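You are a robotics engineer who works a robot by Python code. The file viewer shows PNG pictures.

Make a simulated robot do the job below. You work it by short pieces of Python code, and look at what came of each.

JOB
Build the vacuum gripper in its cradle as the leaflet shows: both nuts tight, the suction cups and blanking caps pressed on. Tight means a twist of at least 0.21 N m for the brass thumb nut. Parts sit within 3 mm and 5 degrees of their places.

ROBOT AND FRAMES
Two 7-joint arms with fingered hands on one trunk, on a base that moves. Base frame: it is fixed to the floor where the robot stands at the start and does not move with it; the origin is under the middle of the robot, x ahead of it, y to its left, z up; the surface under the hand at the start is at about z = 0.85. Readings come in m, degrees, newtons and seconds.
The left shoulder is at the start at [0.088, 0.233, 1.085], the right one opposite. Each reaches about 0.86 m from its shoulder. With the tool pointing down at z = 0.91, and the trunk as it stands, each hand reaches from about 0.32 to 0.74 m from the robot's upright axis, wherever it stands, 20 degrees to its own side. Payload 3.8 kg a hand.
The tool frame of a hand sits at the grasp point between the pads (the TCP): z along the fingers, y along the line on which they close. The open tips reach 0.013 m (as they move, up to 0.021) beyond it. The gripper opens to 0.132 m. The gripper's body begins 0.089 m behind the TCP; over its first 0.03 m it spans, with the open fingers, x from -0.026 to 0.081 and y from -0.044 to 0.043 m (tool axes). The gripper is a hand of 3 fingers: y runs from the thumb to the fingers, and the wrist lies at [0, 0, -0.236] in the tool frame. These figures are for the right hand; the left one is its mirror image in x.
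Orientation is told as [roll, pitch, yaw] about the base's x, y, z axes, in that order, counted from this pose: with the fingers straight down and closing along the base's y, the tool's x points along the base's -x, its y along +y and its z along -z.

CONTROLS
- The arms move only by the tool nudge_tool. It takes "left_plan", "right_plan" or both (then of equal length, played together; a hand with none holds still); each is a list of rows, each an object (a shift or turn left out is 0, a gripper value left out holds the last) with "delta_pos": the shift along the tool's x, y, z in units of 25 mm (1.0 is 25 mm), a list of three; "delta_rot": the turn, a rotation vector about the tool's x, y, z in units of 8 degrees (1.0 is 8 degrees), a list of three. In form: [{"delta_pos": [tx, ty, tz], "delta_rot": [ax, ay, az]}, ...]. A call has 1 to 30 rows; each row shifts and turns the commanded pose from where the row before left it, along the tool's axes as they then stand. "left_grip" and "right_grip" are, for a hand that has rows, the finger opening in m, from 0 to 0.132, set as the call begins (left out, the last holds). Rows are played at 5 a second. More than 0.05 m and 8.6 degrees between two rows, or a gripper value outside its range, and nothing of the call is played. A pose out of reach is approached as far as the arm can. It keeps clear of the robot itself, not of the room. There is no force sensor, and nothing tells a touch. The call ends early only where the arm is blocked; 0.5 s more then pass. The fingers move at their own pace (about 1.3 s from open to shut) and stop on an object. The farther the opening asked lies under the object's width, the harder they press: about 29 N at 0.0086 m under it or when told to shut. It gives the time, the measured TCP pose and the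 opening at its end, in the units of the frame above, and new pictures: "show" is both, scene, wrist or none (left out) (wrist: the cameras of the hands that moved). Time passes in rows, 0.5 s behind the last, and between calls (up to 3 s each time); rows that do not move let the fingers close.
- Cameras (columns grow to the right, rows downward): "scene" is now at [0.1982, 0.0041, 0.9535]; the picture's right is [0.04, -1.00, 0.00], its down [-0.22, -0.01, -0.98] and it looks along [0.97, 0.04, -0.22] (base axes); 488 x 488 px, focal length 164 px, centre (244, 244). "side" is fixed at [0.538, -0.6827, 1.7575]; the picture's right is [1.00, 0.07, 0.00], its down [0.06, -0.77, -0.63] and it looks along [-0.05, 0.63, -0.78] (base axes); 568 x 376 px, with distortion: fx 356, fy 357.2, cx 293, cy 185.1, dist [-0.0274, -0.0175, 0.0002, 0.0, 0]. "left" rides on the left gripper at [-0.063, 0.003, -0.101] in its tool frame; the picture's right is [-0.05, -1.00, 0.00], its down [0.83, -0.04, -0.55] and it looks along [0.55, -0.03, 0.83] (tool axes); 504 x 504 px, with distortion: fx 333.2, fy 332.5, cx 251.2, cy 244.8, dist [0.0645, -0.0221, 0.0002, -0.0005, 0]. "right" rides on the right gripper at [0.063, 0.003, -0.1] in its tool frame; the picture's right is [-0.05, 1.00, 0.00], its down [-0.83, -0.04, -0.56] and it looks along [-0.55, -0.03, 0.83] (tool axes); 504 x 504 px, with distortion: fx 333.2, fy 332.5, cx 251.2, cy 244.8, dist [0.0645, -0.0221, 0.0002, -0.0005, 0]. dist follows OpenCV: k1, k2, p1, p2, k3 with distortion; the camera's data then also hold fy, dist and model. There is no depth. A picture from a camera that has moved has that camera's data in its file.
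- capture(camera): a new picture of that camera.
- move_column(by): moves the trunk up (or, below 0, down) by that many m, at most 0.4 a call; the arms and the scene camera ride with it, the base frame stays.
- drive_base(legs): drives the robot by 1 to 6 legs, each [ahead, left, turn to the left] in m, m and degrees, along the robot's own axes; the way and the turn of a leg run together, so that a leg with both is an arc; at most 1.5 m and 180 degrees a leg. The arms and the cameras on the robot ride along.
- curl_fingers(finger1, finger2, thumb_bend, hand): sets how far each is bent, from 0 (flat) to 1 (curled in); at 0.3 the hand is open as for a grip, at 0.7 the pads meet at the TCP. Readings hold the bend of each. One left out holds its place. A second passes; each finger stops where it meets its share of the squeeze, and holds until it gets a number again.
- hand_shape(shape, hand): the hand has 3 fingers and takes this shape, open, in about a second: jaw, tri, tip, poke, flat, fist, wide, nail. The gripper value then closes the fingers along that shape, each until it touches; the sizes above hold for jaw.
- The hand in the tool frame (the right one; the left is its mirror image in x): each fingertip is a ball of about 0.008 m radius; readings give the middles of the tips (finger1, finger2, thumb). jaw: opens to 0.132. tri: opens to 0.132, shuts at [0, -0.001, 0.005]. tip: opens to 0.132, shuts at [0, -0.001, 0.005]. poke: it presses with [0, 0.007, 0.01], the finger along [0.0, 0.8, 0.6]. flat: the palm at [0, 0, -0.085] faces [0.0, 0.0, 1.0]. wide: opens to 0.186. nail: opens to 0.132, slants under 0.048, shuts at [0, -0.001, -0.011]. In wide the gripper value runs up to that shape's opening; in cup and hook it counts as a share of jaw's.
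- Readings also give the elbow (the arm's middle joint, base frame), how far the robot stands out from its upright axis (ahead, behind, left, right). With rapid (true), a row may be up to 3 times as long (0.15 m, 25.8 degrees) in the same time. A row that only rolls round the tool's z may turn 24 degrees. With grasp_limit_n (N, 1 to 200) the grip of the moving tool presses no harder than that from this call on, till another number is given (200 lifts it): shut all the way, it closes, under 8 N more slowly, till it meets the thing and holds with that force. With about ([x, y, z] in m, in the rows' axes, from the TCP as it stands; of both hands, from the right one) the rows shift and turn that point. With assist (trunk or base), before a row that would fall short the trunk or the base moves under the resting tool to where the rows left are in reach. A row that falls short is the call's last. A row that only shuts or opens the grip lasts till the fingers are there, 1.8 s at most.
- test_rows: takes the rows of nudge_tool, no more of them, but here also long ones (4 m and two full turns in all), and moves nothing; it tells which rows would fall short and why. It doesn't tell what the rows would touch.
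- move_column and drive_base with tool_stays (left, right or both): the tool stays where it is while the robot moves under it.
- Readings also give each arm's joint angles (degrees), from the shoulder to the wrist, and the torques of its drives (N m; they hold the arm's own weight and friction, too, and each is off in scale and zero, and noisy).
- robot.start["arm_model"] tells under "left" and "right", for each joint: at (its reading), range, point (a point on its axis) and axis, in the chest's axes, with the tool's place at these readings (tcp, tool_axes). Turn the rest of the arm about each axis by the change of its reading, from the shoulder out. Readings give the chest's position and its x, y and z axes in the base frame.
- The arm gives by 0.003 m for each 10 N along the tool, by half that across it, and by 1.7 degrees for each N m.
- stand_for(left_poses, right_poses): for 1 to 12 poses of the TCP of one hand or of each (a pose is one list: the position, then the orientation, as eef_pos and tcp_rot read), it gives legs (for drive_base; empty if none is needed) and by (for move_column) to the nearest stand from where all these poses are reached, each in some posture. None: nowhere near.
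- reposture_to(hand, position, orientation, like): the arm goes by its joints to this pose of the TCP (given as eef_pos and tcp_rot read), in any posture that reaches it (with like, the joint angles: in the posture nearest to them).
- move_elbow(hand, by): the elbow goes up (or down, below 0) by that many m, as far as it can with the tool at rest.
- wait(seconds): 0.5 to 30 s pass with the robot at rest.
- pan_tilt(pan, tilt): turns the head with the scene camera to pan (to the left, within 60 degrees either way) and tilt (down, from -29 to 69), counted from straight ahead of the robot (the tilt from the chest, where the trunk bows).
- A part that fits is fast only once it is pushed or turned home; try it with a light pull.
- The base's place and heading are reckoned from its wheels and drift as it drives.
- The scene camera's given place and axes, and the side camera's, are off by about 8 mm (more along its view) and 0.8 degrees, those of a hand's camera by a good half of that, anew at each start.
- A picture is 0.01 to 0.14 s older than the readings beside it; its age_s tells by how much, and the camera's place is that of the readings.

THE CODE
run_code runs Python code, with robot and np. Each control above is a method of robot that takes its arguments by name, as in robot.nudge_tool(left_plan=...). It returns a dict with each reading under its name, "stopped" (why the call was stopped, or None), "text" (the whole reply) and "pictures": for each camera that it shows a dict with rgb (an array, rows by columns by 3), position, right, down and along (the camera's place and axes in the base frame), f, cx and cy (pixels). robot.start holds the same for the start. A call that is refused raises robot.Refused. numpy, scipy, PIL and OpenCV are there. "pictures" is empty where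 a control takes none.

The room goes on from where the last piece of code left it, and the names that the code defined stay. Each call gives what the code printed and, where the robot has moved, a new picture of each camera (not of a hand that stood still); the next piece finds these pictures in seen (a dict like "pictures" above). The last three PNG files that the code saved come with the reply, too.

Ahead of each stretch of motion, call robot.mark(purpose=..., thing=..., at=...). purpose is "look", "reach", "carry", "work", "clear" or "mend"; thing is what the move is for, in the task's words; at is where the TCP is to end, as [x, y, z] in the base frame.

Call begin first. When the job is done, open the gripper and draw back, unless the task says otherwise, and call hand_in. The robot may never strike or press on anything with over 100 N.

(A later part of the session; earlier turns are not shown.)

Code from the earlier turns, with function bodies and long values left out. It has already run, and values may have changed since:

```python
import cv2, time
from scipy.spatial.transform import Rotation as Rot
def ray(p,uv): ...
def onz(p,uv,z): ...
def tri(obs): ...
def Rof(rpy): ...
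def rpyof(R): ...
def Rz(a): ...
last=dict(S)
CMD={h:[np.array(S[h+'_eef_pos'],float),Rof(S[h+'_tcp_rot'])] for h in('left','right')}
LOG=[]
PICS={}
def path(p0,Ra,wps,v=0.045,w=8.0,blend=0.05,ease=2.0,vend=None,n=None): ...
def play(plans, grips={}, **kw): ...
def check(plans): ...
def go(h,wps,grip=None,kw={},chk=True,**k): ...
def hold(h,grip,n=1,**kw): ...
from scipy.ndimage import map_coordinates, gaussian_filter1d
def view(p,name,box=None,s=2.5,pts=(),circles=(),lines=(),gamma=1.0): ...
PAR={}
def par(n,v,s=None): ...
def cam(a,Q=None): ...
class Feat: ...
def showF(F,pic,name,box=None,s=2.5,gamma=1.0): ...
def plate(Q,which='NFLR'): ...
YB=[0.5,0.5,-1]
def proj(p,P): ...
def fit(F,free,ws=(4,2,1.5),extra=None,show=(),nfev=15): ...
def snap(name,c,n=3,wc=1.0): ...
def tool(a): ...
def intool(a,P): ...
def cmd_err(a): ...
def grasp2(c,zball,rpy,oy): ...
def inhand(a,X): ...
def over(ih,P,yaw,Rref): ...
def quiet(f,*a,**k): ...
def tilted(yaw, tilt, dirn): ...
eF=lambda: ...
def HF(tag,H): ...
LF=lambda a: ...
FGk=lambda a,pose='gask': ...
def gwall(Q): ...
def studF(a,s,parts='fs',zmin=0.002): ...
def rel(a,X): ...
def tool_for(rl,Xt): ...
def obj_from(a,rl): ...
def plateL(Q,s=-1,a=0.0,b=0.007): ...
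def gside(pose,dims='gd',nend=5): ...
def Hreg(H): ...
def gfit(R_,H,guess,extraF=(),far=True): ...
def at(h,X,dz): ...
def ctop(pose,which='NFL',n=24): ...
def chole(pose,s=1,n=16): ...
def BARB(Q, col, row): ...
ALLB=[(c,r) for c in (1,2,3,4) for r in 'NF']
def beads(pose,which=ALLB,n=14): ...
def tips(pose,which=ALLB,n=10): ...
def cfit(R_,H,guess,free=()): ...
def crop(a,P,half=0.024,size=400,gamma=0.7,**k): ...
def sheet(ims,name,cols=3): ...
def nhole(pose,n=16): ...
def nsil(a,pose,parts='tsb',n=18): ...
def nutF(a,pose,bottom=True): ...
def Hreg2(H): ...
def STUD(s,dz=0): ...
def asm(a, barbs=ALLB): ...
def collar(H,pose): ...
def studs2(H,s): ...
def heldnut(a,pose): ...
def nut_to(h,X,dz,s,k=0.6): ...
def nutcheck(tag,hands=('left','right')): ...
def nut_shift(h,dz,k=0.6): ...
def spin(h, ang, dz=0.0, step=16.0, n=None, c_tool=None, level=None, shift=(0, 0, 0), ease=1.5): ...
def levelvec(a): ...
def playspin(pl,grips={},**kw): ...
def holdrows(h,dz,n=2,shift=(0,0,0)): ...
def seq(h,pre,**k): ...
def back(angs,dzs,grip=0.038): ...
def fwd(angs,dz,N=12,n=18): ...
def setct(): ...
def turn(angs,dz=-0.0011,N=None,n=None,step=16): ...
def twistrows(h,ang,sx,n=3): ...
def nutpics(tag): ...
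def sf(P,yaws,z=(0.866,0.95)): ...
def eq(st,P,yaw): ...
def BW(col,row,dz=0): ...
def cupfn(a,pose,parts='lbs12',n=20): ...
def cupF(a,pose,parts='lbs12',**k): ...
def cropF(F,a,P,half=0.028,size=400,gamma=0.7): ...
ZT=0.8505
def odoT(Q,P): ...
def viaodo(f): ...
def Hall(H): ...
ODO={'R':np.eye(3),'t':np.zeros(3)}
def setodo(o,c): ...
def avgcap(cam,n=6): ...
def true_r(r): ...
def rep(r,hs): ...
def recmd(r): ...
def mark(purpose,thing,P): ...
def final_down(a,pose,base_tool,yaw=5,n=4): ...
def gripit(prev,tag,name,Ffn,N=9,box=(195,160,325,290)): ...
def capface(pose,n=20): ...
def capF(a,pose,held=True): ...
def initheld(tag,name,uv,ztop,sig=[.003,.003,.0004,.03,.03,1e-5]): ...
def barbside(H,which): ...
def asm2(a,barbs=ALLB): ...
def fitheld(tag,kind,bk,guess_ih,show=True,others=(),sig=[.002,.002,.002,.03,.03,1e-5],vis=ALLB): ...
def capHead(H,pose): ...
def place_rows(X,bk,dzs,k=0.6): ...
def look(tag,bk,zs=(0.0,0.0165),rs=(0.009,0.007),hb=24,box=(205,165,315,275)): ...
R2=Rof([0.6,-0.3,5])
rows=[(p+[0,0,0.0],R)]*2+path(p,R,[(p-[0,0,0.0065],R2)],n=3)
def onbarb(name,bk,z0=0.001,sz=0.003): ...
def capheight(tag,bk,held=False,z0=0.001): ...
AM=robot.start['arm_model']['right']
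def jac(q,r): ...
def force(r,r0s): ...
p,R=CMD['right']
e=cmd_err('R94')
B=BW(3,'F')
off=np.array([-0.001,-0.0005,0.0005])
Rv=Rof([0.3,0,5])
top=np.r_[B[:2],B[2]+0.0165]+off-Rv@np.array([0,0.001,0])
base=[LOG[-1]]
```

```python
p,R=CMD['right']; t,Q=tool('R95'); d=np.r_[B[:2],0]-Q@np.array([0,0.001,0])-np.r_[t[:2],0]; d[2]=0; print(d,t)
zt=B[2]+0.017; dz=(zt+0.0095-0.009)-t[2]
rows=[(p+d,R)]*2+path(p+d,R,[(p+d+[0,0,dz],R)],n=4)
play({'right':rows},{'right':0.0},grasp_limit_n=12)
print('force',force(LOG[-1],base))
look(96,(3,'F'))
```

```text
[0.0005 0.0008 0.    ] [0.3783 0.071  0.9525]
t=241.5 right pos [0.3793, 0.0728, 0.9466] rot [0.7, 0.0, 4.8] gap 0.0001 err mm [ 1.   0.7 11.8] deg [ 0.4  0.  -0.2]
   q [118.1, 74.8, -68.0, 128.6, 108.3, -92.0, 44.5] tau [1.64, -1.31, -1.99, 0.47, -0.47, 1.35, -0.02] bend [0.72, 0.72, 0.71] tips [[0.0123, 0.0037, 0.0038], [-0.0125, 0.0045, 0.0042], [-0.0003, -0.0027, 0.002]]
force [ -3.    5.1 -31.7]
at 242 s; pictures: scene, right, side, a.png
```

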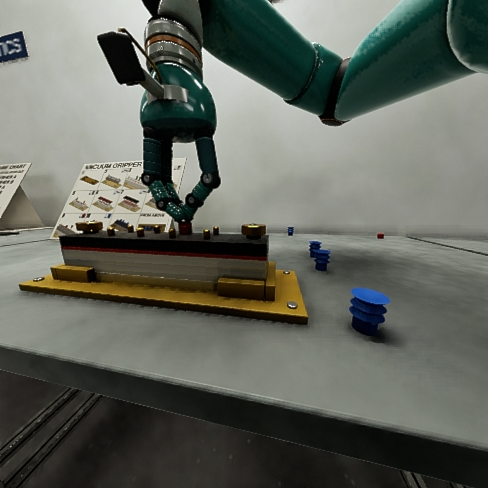

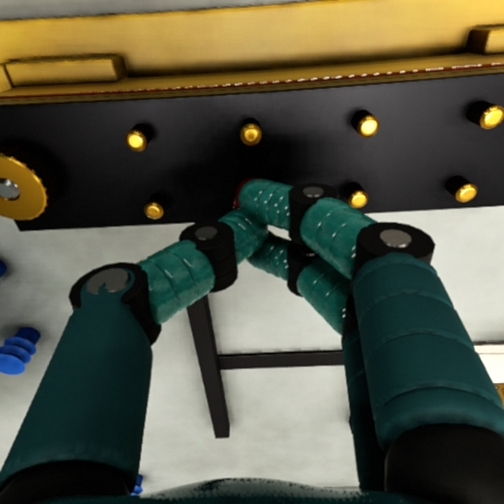

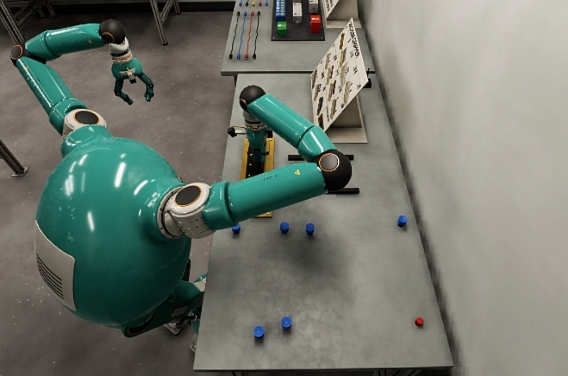

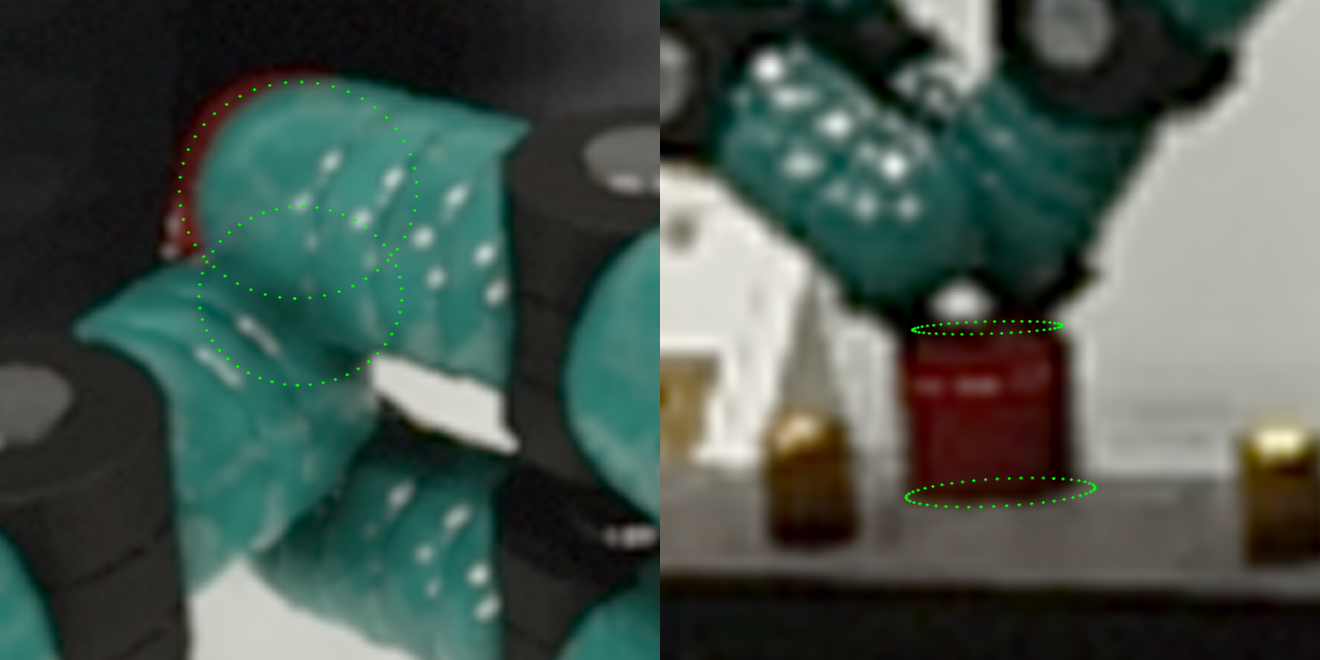

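```python
p,R=CMD['right']; pc=p.copy()
mark('work','red blanking cap',[p[0],p[1]-0.001,0.937])
play({'right':path(p,R,[(p+[0,0,0.017],R)],n=2,ease=0.5)})
p2=np.array([pc[0],pc[1]-0.0015,0.9345])
play({'right':[tuple(CMD['right'])]+path(CMD['right'][0],R,[(p2,R)],n=3)},{'right':0.02}); base=[LOG[-1]]
rows=[(p2,R)]*2+path(p2,R,[(p2+[0,0,0.0035],R)],n=2,ease=0.5)
play({'right':rows},{'right':0.011},grasp_limit_n=7)
print('force',force(LOG[-1],base))
look(97,(3,'F')); sheet(capheight(97,(3,'F')),'b.png',2)
```

```text
t=242.4 right pos [0.38, 0.0735, 0.9512] rot [0.2, 0.1, 4.9] gap 0.0001 err mm [ 1.7  1.4 -0.6] deg [-0.1  0.1 -0.1]
   q [118.5, 74.8, -67.6, 128.2, 109.3, -92.7, 44.4] tau [10.7, 3.36, 5.62, -1.42, -0.11, 0.12, -0.01] bend [0.72, 0.72, 0.7] tips [[0.0123, 0.0037, 0.0038], [-0.0125, 0.0045, 0.0042], [0.0, -0.0019, 0.0024]]
t=244.6 right pos [0.3805, 0.0718, 0.9333] rot [0.3, 0.1, 4.9] gap 0.0197 err mm [ 2.2  1.2 -1.2] deg [-0.   0.1 -0.1]
   q [116.4, 74.7, -68.5, 129.6, 106.7, -91.0, 45.0] tau [10.23, 2.69, 5.85, -1.24, -0.09, 0.09, 0.02] bend [0.64, 0.64, 0.64] tips [[0.0115, 0.0183, 0.0052], [-0.0121, 0.0182, 0.0052], [0.0006, -0.0196, 0.004]]
t=246.5 right pos [0.3776, 0.072, 0.9349] rot [0.2, 0.1, 4.9] gap 0.012 err mm [-0.7  1.4 -3.1] deg [-0.1  0.1 -0.1]
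   q [116.7, 74.6, -68.3, 129.4, 107.1, -91.3, 44.9] tau [11.46, 3.7, 6.95, -1.73, -0.15, 0.04, 0.02] bend [0.67, 0.68, 0.66] tips [[0.0118, 0.0128, 0.0045], [-0.0122, 0.0114, 0.0057], [-0.0003, -0.0142, 0.0031]]
force [0.5 0.  4.3]
97 hand [-0.19  0.18  1.04] both [0.22 0.09 0.22] [0.  0.6]
at 247 s; pictures: scene, right, side, a.png, b.png
```

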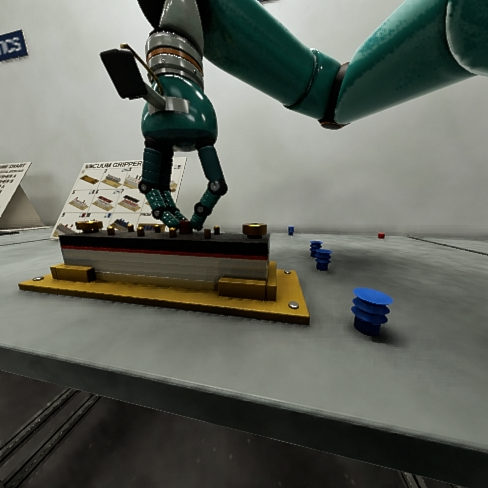

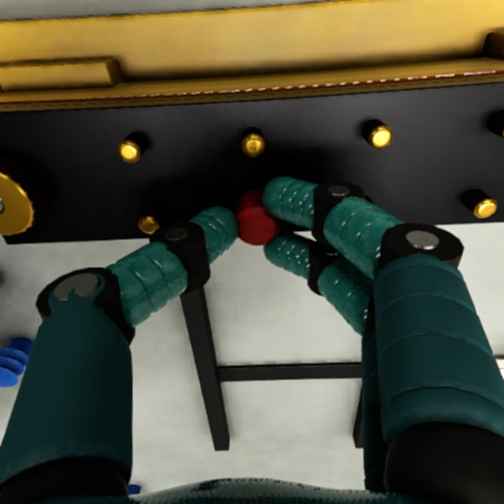

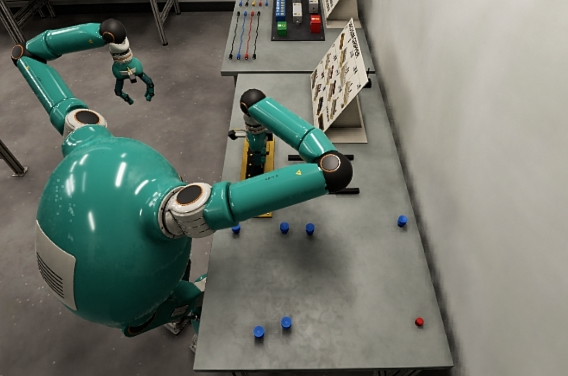

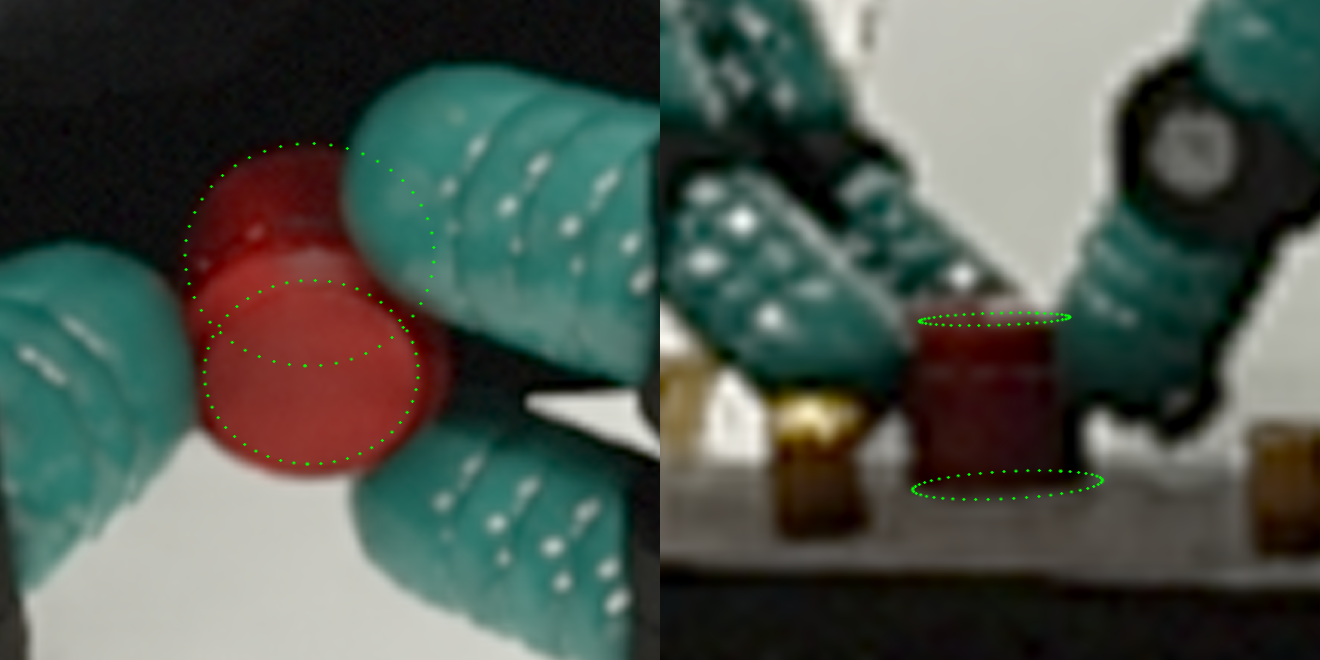

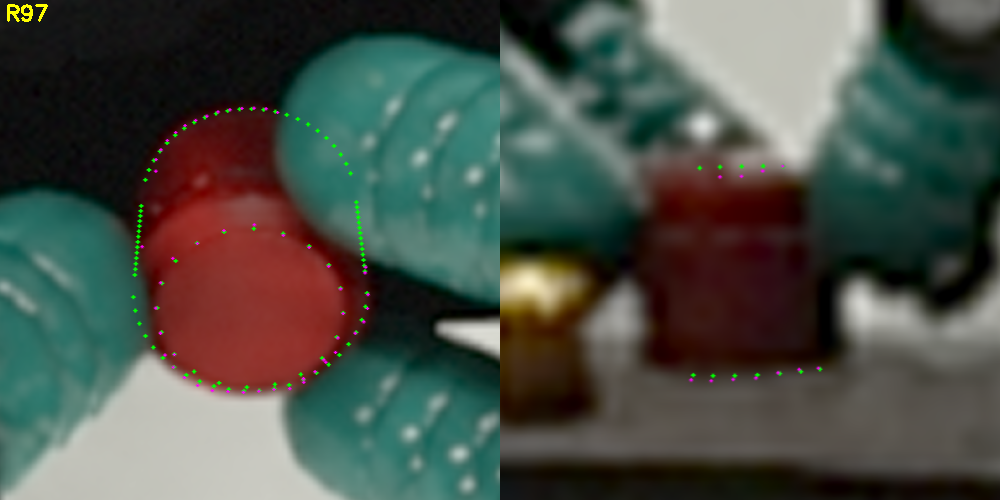

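```python
par('k2',[0.8354,-0.3638,ZT,0,0,0],[.01,.01,.0003,1e-5,1e-5,1e-5])
X2,e=tri([(cam('H91'),(381,235.8)),(cam('S86'),(419.5,321.5)),(cam('H86'),(345.8,233.6))]); print(X2,e)
OFF=np.array([-0.001,-0.0005,0.001])
def reach_to(name,thing,zball,oy,hover,grip,yaw=5,rise=0.04,v=0.045,first=0.02):
    g,R=grasp2(PAR[name],ZT+zball,[0.2,0,yaw],oy); g=g+OFF; p0,R0=CMD['right']; dirn=(g-p0)*[1,1,0]; L=np.linalg.norm(dirn); dirn/=L
    mark('reach',thing,g)
    pre=[(p0+[0,0,0.0],R0)]
    rows=pre+path(p0,R0,[(p0+[0,0,rise],None),(np.r_[(p0+dirn*min(0.13,L/2))[:2],p0[2]+rise],None),(g+[0,0,hover+0.05]-dirn*0.02,R),(g+[0,0,hover],R)],v=v,vend=0.008,blend=[0.02,0.05,0.04])
    if not check({'right':rows}): raise RuntimeError
    return play({'right':rows},{'right':grip})
reach_to('k2','red blanking cap',0.0105,0.002,0.018,0.03)
def seecap(tag,name):
    a='R%s'%tag; snap(a,'right'); im=cam(a)['rgb']; m=(im[...,0]-im[...,1]>40)&(im[...,1]<im[...,0]*0.6)&(np.abs(im[...,1]-im[...,2])<25); m[330:]=False; m[:,:150]=False; m[:,360:]=False
    v,u=np.nonzero(m); P=onz(cam(a),(u.mean(),v.mean()),ZT+0.009); par(name,[P[0],P[1],ZT,0,0,0],[.01,.01,.0005,1e-5,1e-5,1e-5])
    F=capF(a,name,False); fit(F,[name],ws=(4,2,1.2),show=True); print('base in tool',intool(a,PAR[name][:3])*1000); showF(F,a,'a.png',box=(170,130,350,280),s=4,gamma=0.7)
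seecap(98,'k2')
```

```text
[ 0.8392 -0.3641  0.8557] [array([-0.3, -0.3]), array([-0.3,  0.5]), array([-0.1,  0.1])]
t=252.0 right pos [0.8365, -0.366, 0.8855] rot [0.3, 0.2, 5.0] gap 0.0304 err mm [1.9 0.3 0.8] deg [ 0.1  0.2 -0. ]
   q [103.9, 121.1, -107.8, 56.5, 121.3, -78.7, -84.9] tau [0.4, 5.09, 4.62, -2.49, -0.16, 0.13, 0.06] bend [0.61, 0.61, 0.6] tips [[0.0128, 0.0226, 0.0045], [-0.0112, 0.0231, 0.005], [0.0, -0.0241, 0.0041]]
k2 [ 836.34 -362.73  850.94    0.      0.     -0.  ] sd [0.16 0.04 0.32 0.   0.   0.  ]
{'R98': (82, 0.22)}
base in tool [-0.8916  3.373  34.5048]
at 252 s; pictures: scene, right, side, a.png
```

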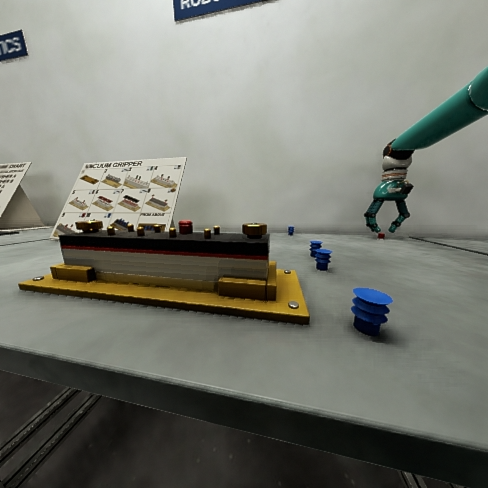

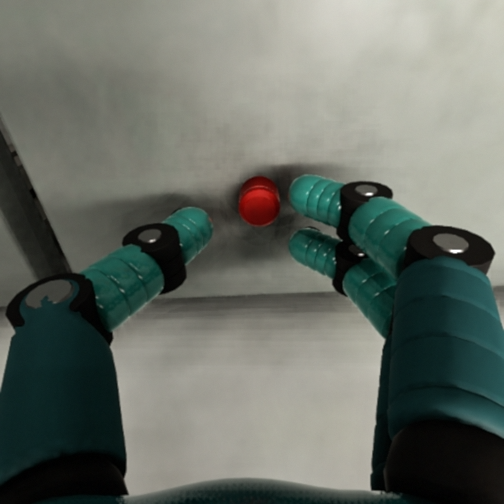

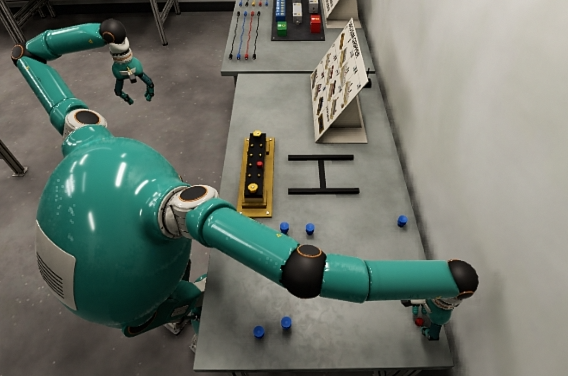

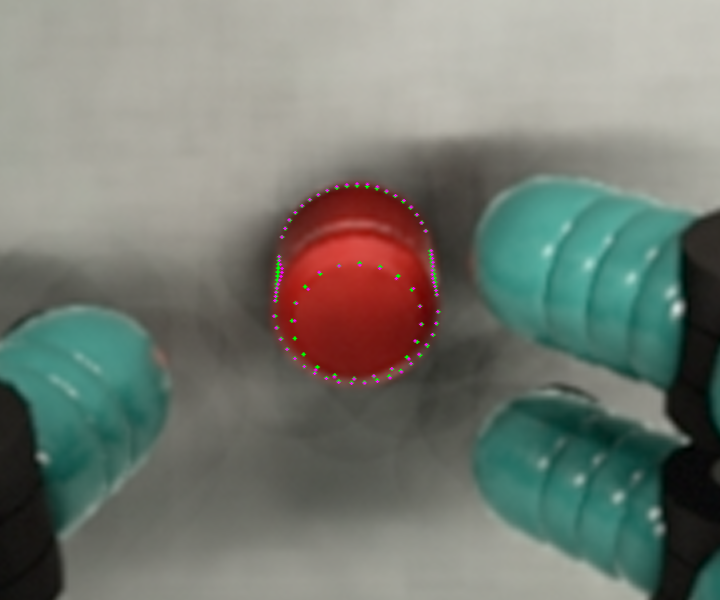

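```python
final_down('R98','k2',[0,0.002,0.0148],n=5)
snap('R99','right'); F=capF('R99','k2',False); quiet(fit,F,['E_R99'],ws=(4,2,1.5)); print('cap base in tool',intool('R99',PAR['k2'][:3])*1000)
def gripit(prev,tag,name,Ffn,opening,N,y0=0.0015):
    r=hold('right',opening,grasp_limit_n=N); snap(tag,'right',4)
    for k in('position','_R','right','down','along'): PICS[tag][k]=PICS[prev][k]
    PAR['E_'+tag]=PAR['E_'+prev].copy(); t,Q=tool(tag); d=Q.T@(PAR[name][:3]-t); P=t+Q@np.array([-0.0004,y0,d[2]])
    par('held',np.r_[P,0,0,0],[.003,.003,.0005,.03,.03,1e-5]); Fh=Ffn(tag,'held'); fit(Fh,['held'],ws=(4,2.5,1.5),show=True)
    showF(Fh,tag,'b.png',(185,160,325,300),5,gamma=0.6); ih=inhand(tag,PAR['held']); print('in hand',ih[0]*1000,ih[1]); return ih
ih=gripit('R99','R100','k2',capF,0.010,9)
def carry_to(ih,bk,thing,dz=0.0175,yaw=5,lift=0.07,zc=0.022,v=0.04):
    ihv=(ih[0],np.array([0,0,-1.0])+0.5*(ih[1]-[0,0,-1])); p,R=over(ihv,BW(*bk,dz),yaw,CMD['right'][1]); p=p+OFF; p0=CMD['right'][0]
    dirn=(p0-p)*[1,1,0]; dirn/=np.linalg.norm(dirn); mark('carry',thing,p)
    return go('right',[(p0+[0,0,lift]-0.005*dirn,None),(p+[0,0,zc]+0.03*dirn,R),(p,R)],v=v,vend=0.006,blend=[0.05,0.025])
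if 0.008<last['right_finger_gap']<0.016 and np.hypot(*ih[1][:2])<0.08:
    carry_to(ih,(2,'N'),'red blanking cap'); ih=fitheld(101,'cap',(2,'N'),ih,vis=[k for k in ALLB if k not in[(3,'F')]])
```

```text
move [-0.8916  1.373  19.7048]
t=253.2 right pos [0.8364, -0.365, 0.865] rot [0.2, 0.2, 5.0] gap 0.0304 err mm [ 1.1 -0.2  0. ] deg [ 0.1  0.3 -0. ]
   q [103.3, 120.0, -111.3, 57.2, 124.0, -75.2, -85.3] tau [0.52, 5.36, 4.21, -2.66, 0.01, 0.14, -0.05] bend [0.61, 0.61, 0.6] tips [[0.0128, 0.0226, 0.0045], [-0.0112, 0.0231, 0.005], [0.0, -0.0241, 0.0041]]
cap base in tool [-0.1396  1.9374 14.3571]
t=254.7 right pos [0.8363, -0.3653, 0.8652] rot [0.2, 0.1, 4.9] gap 0.0112 err mm [ 1.  -0.5  0.2] deg [ 0.1  0.2 -0.1]
   q [103.3, 120.1, -111.3, 57.2, 124.0, -75.2, -85.3] tau [0.89, 4.93, 4.46, -2.9, -0.11, 0.0, 0.02] bend [0.67, 0.67, 0.67] tips [[0.012, 0.0131, 0.0055], [-0.012, 0.0127, 0.0047], [0.0, -0.0128, 0.0032]]
held [ 835.96 -362.44  851.63   -2.52    0.81    0.  ] sd [0.2  0.11 0.32 0.55 0.57 0.  ]
{'R100': (59, 0.22)}
in hand [ 0.2141  2.2624 13.6667] [-0.0164  0.0454 -0.9988]
t=259.8 right pos [0.345, 0.1117, 0.9487] rot [1.3, -0.4, 4.8] gap 0.0116 err mm [ 0.8  0.3 -0.9] deg [-0.   0.1 -0.2]
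   q [121.5, 65.0, -70.4, 123.4, 106.6, -91.5, 49.3] tau [11.83, 2.88, 5.94, -1.7, -0.19, 0.1, -0.04] bend [0.67, 0.68, 0.67] tips [[0.012, 0.0131, 0.0055], [-0.0123, 0.0119, 0.0052], [0.0002, -0.0141, 0.0038]]
hand only [-1.6 -1.4 18.4] both [-0.7 -1.5 16.5] tilt [-2.   0.2] in hand [ 0.2  2.  15.4] [-0.013  0.056 -0.998] E [-0.9  0.1  0. ]
at 260 s; pictures: scene, right, side, b.png, a.png
```

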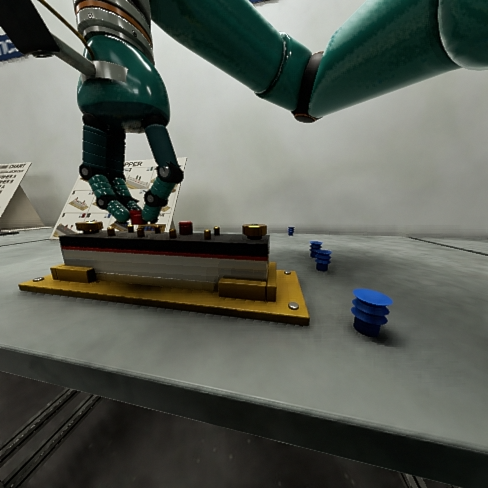

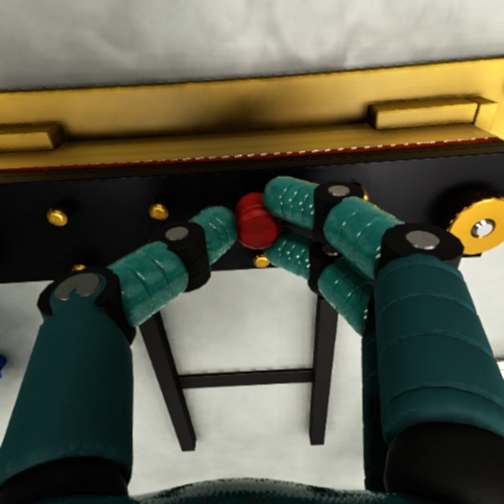

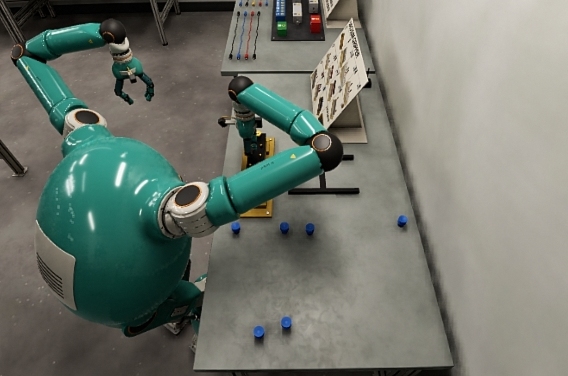

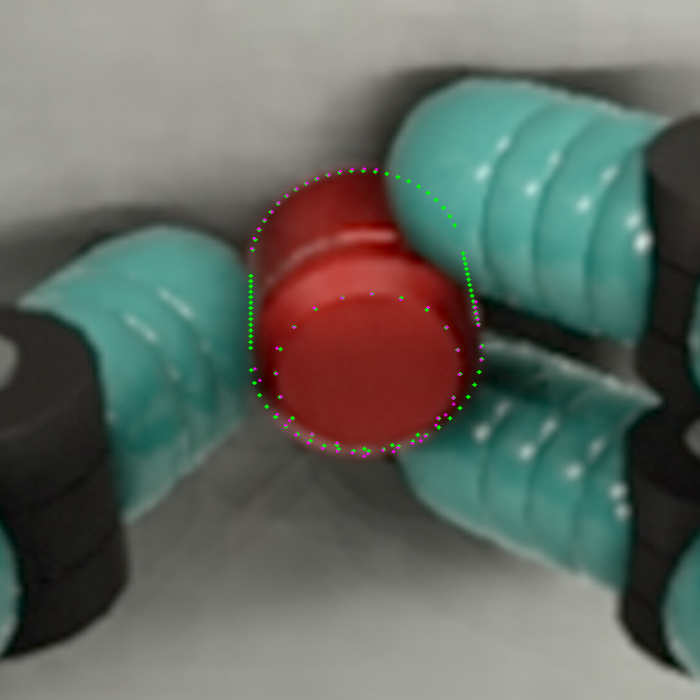

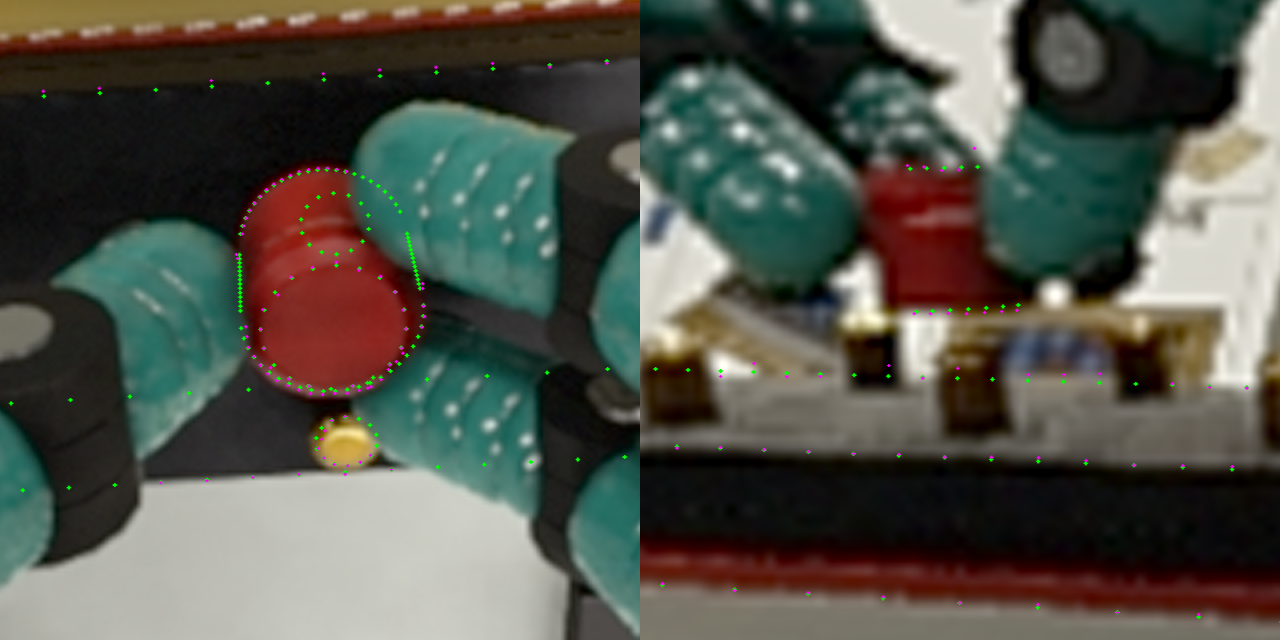

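```python
X=PAR['held'].copy(); X[:3]=BW(2,'N')+[-0.001,-0.0015,0.017]
w=place_rows(X,(2,'N'),[0.0145,0.006],k=0.4); base=[LOG[-1]]
mark('carry','red blanking cap',w[-1][0])
play({'right':path(*CMD['right'],w[:1],n=1)+path(*w[0],w[1:],n=4)})
print('force',force(LOG[-1],base))
ih=fitheld(102,'cap',(2,'N'),ih,vis=[k for k in ALLB if k not in[(3,'F'),(2,'N')]])
```

```text
t=261.3 right pos [0.345, 0.1132, 0.9384] rot [2.2, -0.8, 4.8] gap 0.01 err mm [-0.2  0.5 -0.2] deg [ 0.1 -0.2 -0.2]
   q [120.2, 65.2, -70.9, 124.7, 104.3, -90.2, 49.8] tau [11.95, 3.06, 6.06, -1.31, -0.16, 0.06, -0.01] bend [0.68, 0.69, 0.67] tips [[0.0127, 0.0126, 0.0039], [-0.0119, 0.011, 0.0056], [0.0001, -0.0115, 0.0025]]
force [ 0.  -0.4  0.4]
hand only [-0.8 -0.3  7. ] both [-0.  -0.3  5.5] tilt [-1.2  2.6] in hand [ 0.9  2.2 15.2] [-0.059  0.055 -0.997] E [-1.  -0.1  0.7]
at 261 s; pictures: scene, right, side, a.png
```

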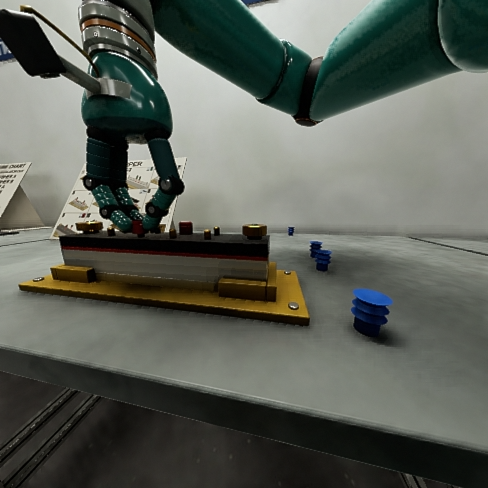

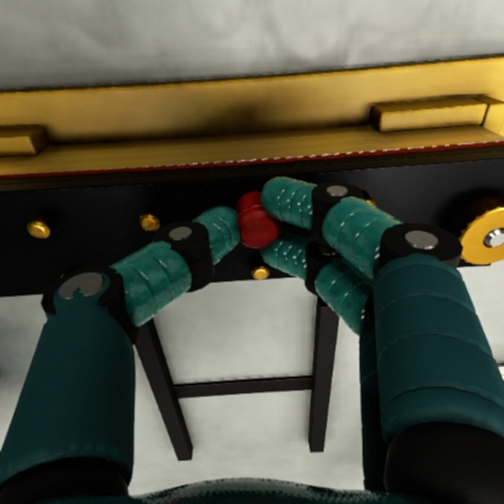

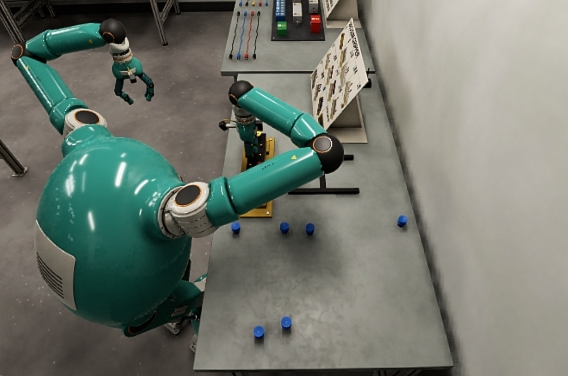

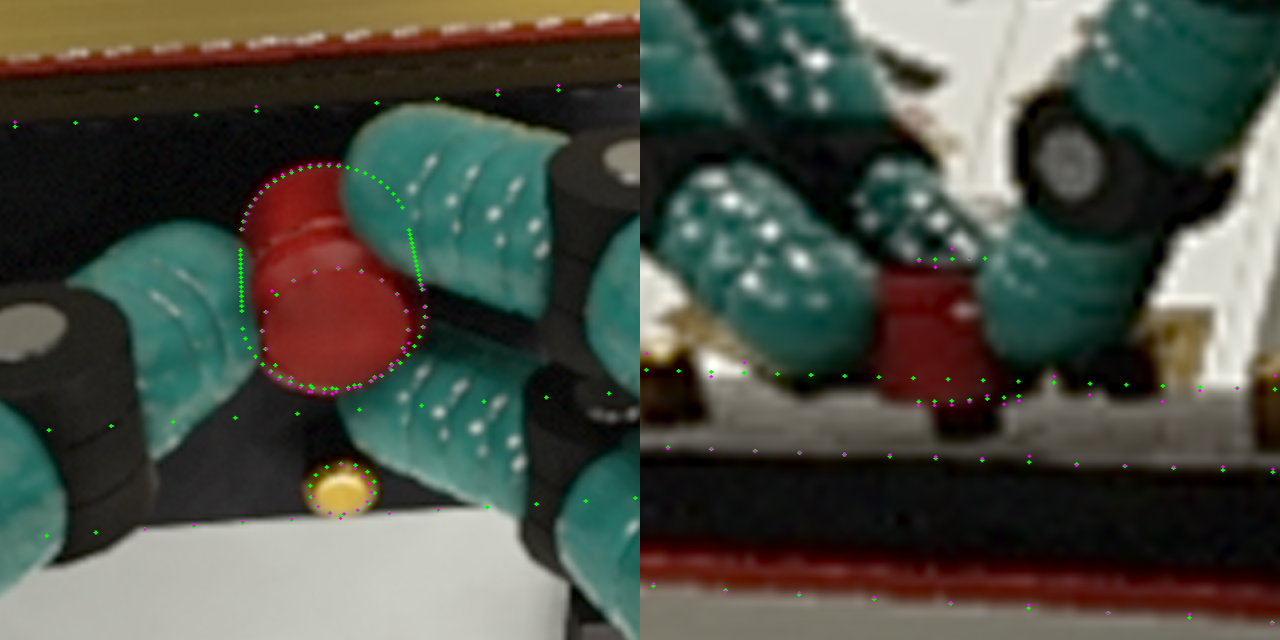

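```python
p,R=CMD['right']; base=[LOG[-1],LOG[-2]]
mark('work','red blanking cap',p-[0,0,0.006])
play({'right':path(p,R,[(p+[0.0003,0.0002,-0.0105],Rof([0.8,-0.4,5]))],n=4)},{'right':0.008},grasp_limit_n=12)
print('force',force(LOG[-1],base))
look(103,(2,'N')); sheet(capheight(103,(2,'N')),'b.png',2)
```

```text
t=262.3 right pos [0.345, 0.1134, 0.9319] rot [1.2, -0.4, 4.8] gap 0.0085 err mm [-0.5  0.5  3.8] deg [ 0.4  0.  -0.2]
   q [119.4, 64.7, -71.3, 124.0, 104.2, -90.3, 49.4] tau [8.72, 2.6, 3.29, -0.51, -0.17, 0.15, -0.03] bend [0.68, 0.69, 0.68] tips [[0.0117, 0.011, 0.0058], [-0.0119, 0.011, 0.0056], [0.0005, -0.0112, 0.0034]]
force [-0.1  0.2 -9.6]
103 hand [-0.46  0.14  3.77] both [-0.22  0.08  3.24] [-2.2  0.2]
at 262 s; pictures: scene, right, side, a.png, b.png
```

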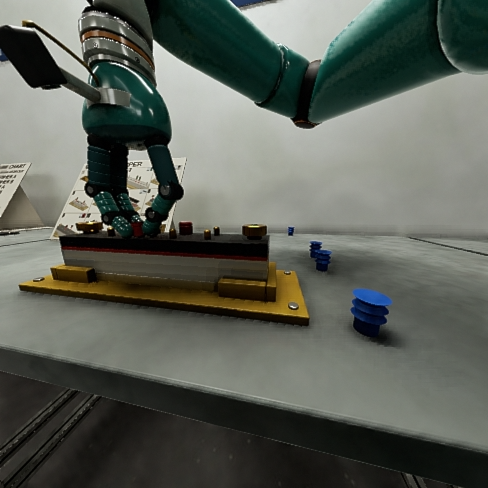

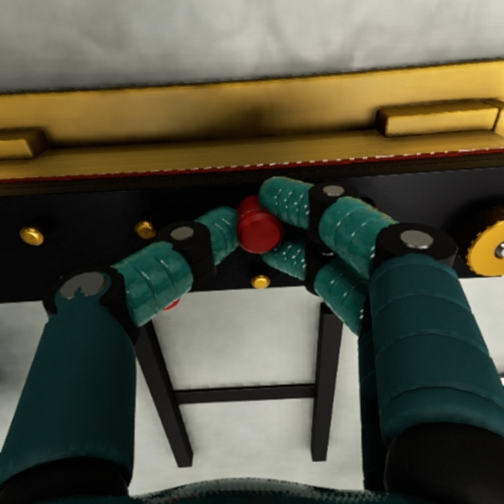

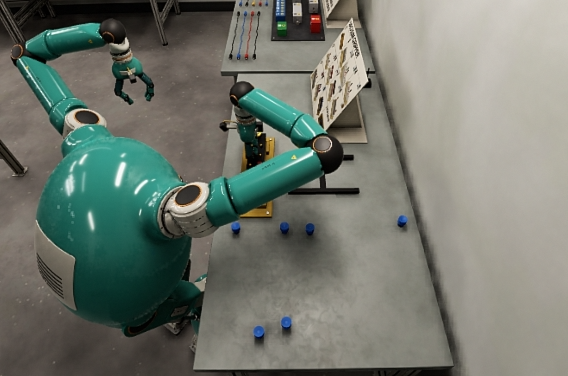

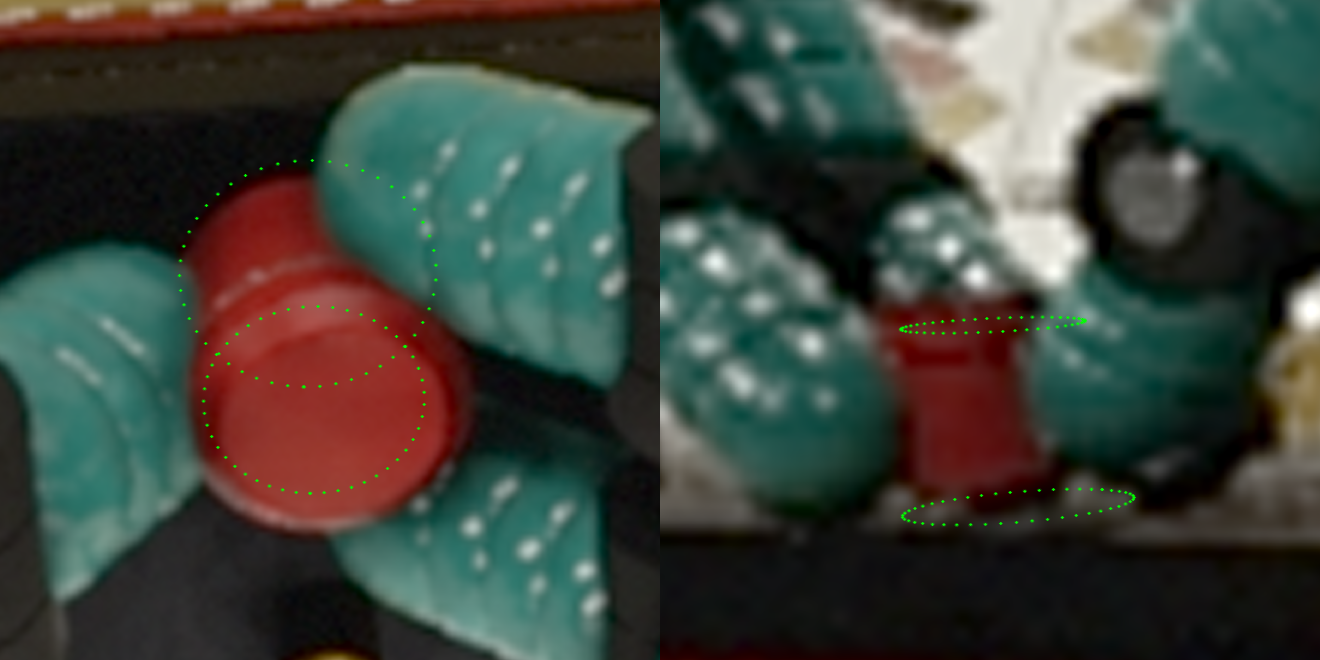

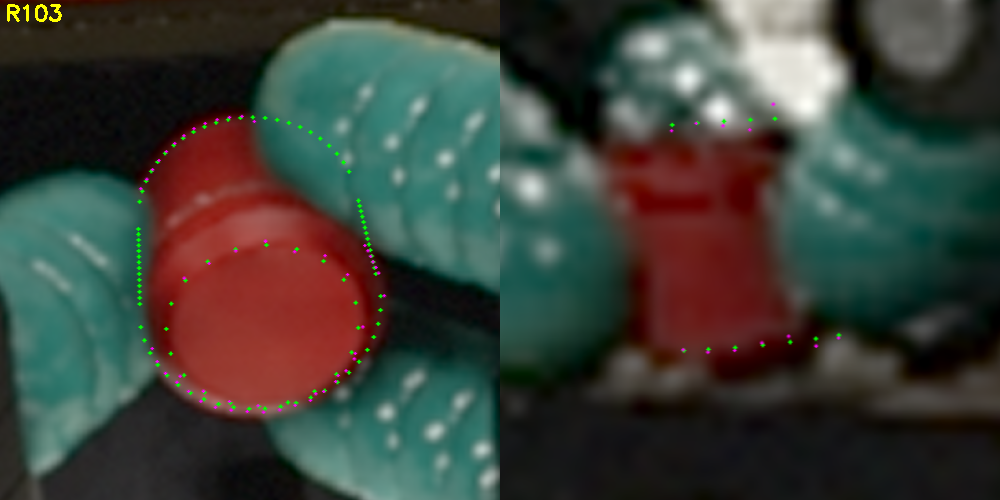

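```python
def toppress(tag,bk,h,thing,depth=0.008,opening=0.02,clear=0.005,yoff=0.0):
    p,R=CMD['right']; Rv=Rof([0.3,-0.1,rpyof(R)[2]]); B=BW(*bk)
    up=np.r_[B[:2]+OFF[:2]*[1,0],B[2]+h+0.0135+clear+0.001]-Rv@np.array([0,yoff,0])
    mark('work',thing,up-[0,0,clear])
    play({'right':[(p+[0,0,0.002],R)]+path(p+[0,0,0.002],R,[(up,Rv)],n=3)},{'right':opening}); base=[LOG[-1]]
    a='R%s'%tag; snap(a,'right'); quiet(fit,asm2(a)+[Feat(a,plate,chan=YB)],['E_'+a],ws=(6,3,1.5)); t,Q=tool(a)
    d=np.r_[B[:2]-t[:2],0]-(Q@np.array([0,yoff,0.012]))*[1,1,0]; dz=(B[2]+h+0.0135-depth)-t[2]; print('shift',d*1000,'dz',dz*1000)
    p,R=CMD['right']; rows=[(p+d,R)]*2+path(p+d,R,[(p+d+[0,0,dz],R)],n=4)
    play({'right':rows},{'right':0.0},grasp_limit_n=12); F=force(LOG[-1],base); print('force',F); return F
toppress(104,(2,'N'),0.0168,'red blanking cap',clear=0.006)
look(105,(2,'N'))
```

```text
t=263.4 right pos [0.3441, 0.1158, 0.9551] rot [0.5, 0.1, 4.8] gap 0.0194 err mm [0.3 1.4 0.3] deg [ 0.2  0.2 -0.2]
   q [121.5, 64.3, -69.7, 121.7, 107.7, -92.6, 48.5] tau [11.98, 3.3, 6.18, -1.67, -0.03, -0.01, -0.04] bend [0.64, 0.64, 0.64] tips [[0.0128, 0.0182, 0.005], [-0.0119, 0.0172, 0.006], [-0.0001, -0.0189, 0.004]]
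shift [0.7402 0.3468 0.    ] dz -14.932548230242482
t=265.5 right pos [0.3438, 0.1145, 0.9482] rot [1.0, -0.1, 4.8] gap 0.0 err mm [-0.7 -0.3  8.3] deg [ 0.7  0.1 -0.2]
   q [120.5, 64.4, -69.9, 122.1, 106.4, -92.1, 48.6] tau [4.78, 1.2, 0.52, 0.3, -0.32, 0.87, 0.05] bend [0.72, 0.72, 0.71] tips [[0.0125, 0.0034, 0.0047], [-0.0117, 0.0023, 0.0046], [0.0006, -0.0034, 0.0027]]
force [ -2.2   3.3 -22.5]
at 266 s; pictures: scene, right, side, a.png
```

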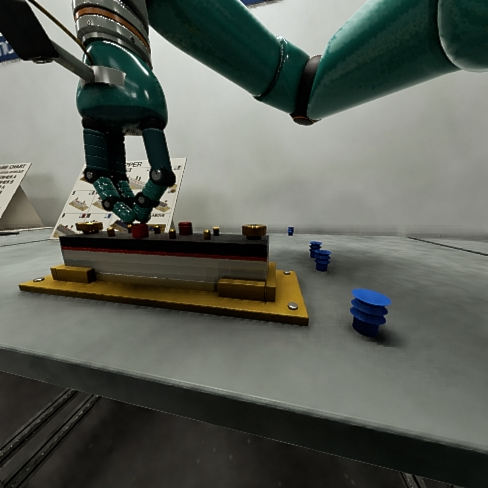

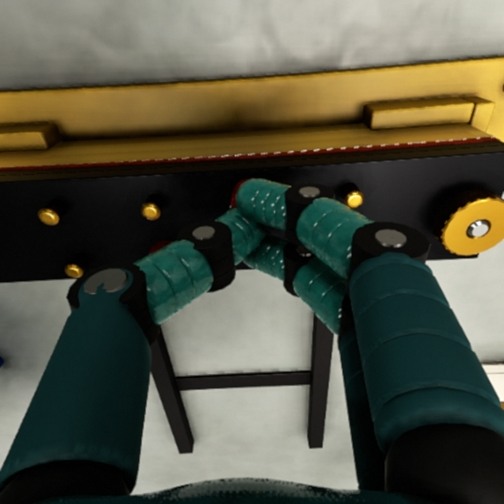

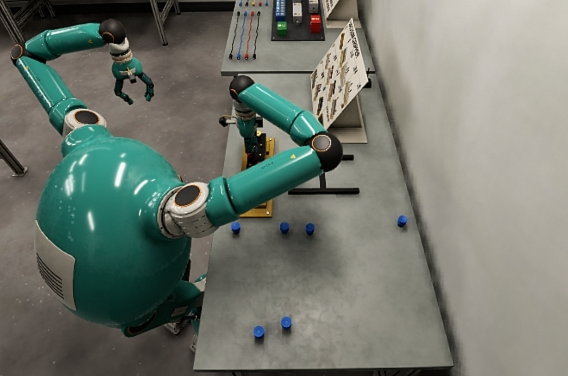

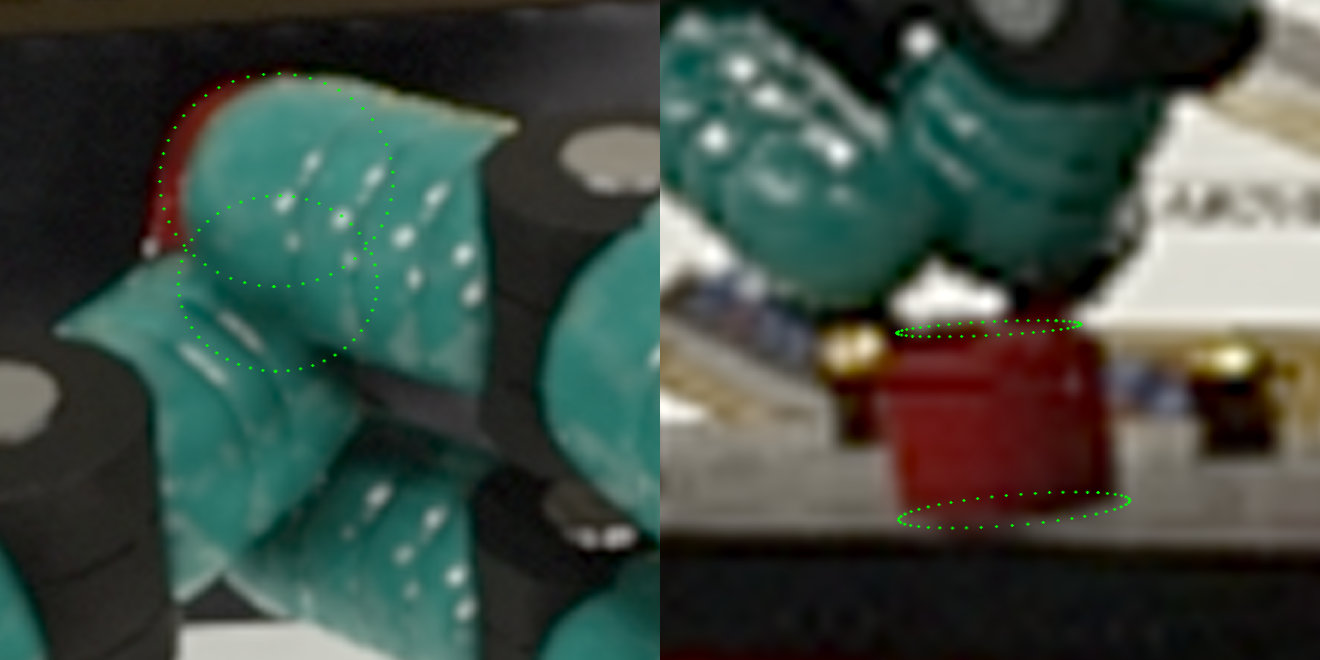

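```python
ex=Rz(4.7)@np.array([1.0,0,0]); ey=Rz(4.7)@np.array([0,1.0,0])
for a in('R86','R88','R89','R98','R99'):
    p=cam(a); im=p['rgb'].mean(2); col=im[:,200:290]; 
    prof=im[280:470,240:262].mean(1); g=np.abs(np.gradient(gaussian_filter1d(prof,1.0)))
    pk=[i for i in range(1,len(g)-1) if g[i]>g[i-1] and g[i]>=g[i+1] and g[i]>1.5]
    print(a,'cam',np.round([p['position']@ex,p['position'][2]],3),[(i+280,round(g[i],1),round(float(np.degrees(np.arctan2(ray(p,(251,i+280))[0]@ex,-ray(p,(251,i+280))[0][2]))),1),round(float(onz(p,(251,i+280),ZT)@ex),4)) for i in pk])
print('cupD',PAR['uD'][:3]@ex,'cap2',PAR['k2'][:3]@ex)
sheet([view(cam(a),None,box=(110,270,380,470),s=2.2,gamma=1.2) for a in('R86','R88','R89','R99')],'a.png',2)
view(cam('H87'),'b.png',box=(150,0,300,60),s=6); view(cam('H86'),'c.png',box=(200,0,350,60),s=6)
```

```text
R86 cam [0.577 1.069] [(344, np.float64(1.9), 50.9, 0.8461), (349, np.float64(2.6), 51.6, 0.8536), (352, np.float64(3.1), 52.1, 0.8582), (357, np.float64(16.3), 52.9, 0.8661), (361, np.float64(4.4), 53.5, 0.8725), (370, np.float64(6.7), 54.8, 0.8875), (375, np.float64(4.8), 55.5, 0.8961), (380, np.float64(2.8), 56.3, 0.9049), (387, np.float64(2.2), 57.3, 0.9176), (398, np.float64(1.7), 58.8, 0.9386)]
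R88 cam [0.669 0.992] [(350, np.float64(2.0), 51.4, 0.8462), (360, np.float64(2.3), 53.0, 0.8562), (370, np.float64(15.8), 54.5, 0.8666), (377, np.float64(1.6), 55.5, 0.8743), (384, np.float64(7.9), 56.5, 0.8822), (390, np.float64(4.5), 57.3, 0.8893), (401, np.float64(2.2), 58.9, 0.9027), (414, np.float64(2.2), 60.6, 0.9197)]
R89 cam [0.668 0.975] [(283, np.float64(3.3), 40.5, 0.7748), (381, np.float64(2.6), 56.0, 0.8533), (393, np.float64(17.0), 57.7, 0.8657), (400, np.float64(2.1), 58.7, 0.8733), (407, np.float64(5.2), 59.6, 0.8812), (412, np.float64(4.5), 60.3, 0.8871), (422, np.float64(2.5), 61.6, 0.8992), (428, np.float64(1.8), 62.4, 0.9068), (441, np.float64(2.1), 64.0, 0.9242), (466, np.float64(1.7), 67.0, 0.9618)]
R98 cam [0.736 0.996] [(294, np.float64(12.8), 42.2, 0.8673), (303, np.float64(2.5), 43.7, 0.8744), (308, np.float64(5.6), 44.5, 0.8784), (314, np.float64(2.4), 45.5, 0.8834), (318, np.float64(3.4), 46.2, 0.8869), (329, np.float64(2.6), 47.9, 0.8965), (340, np.float64(2.1), 49.7, 0.9067), (365, np.float64(1.7), 53.5, 0.9319)]
R99 cam [0.736 0.975] [(283, np.float64(4.2), 40.4, 0.8426), (319, np.float64(12.4), 46.4, 0.8674), (333, np.float64(4.1), 48.7, 0.8782), (339, np.float64(4.1), 49.6, 0.883), (344, np.float64(3.8), 50.4, 0.8871), (356, np.float64(2.5), 52.2, 0.8975), (361, np.float64(2.0), 53.0, 0.9019), (374, np.float64(1.5), 54.9, 0.9141)]
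cupD 0.816799136536467 cap2 0.8038022456518951
at 266 s; pictures: a.png, b.png, c.png
```

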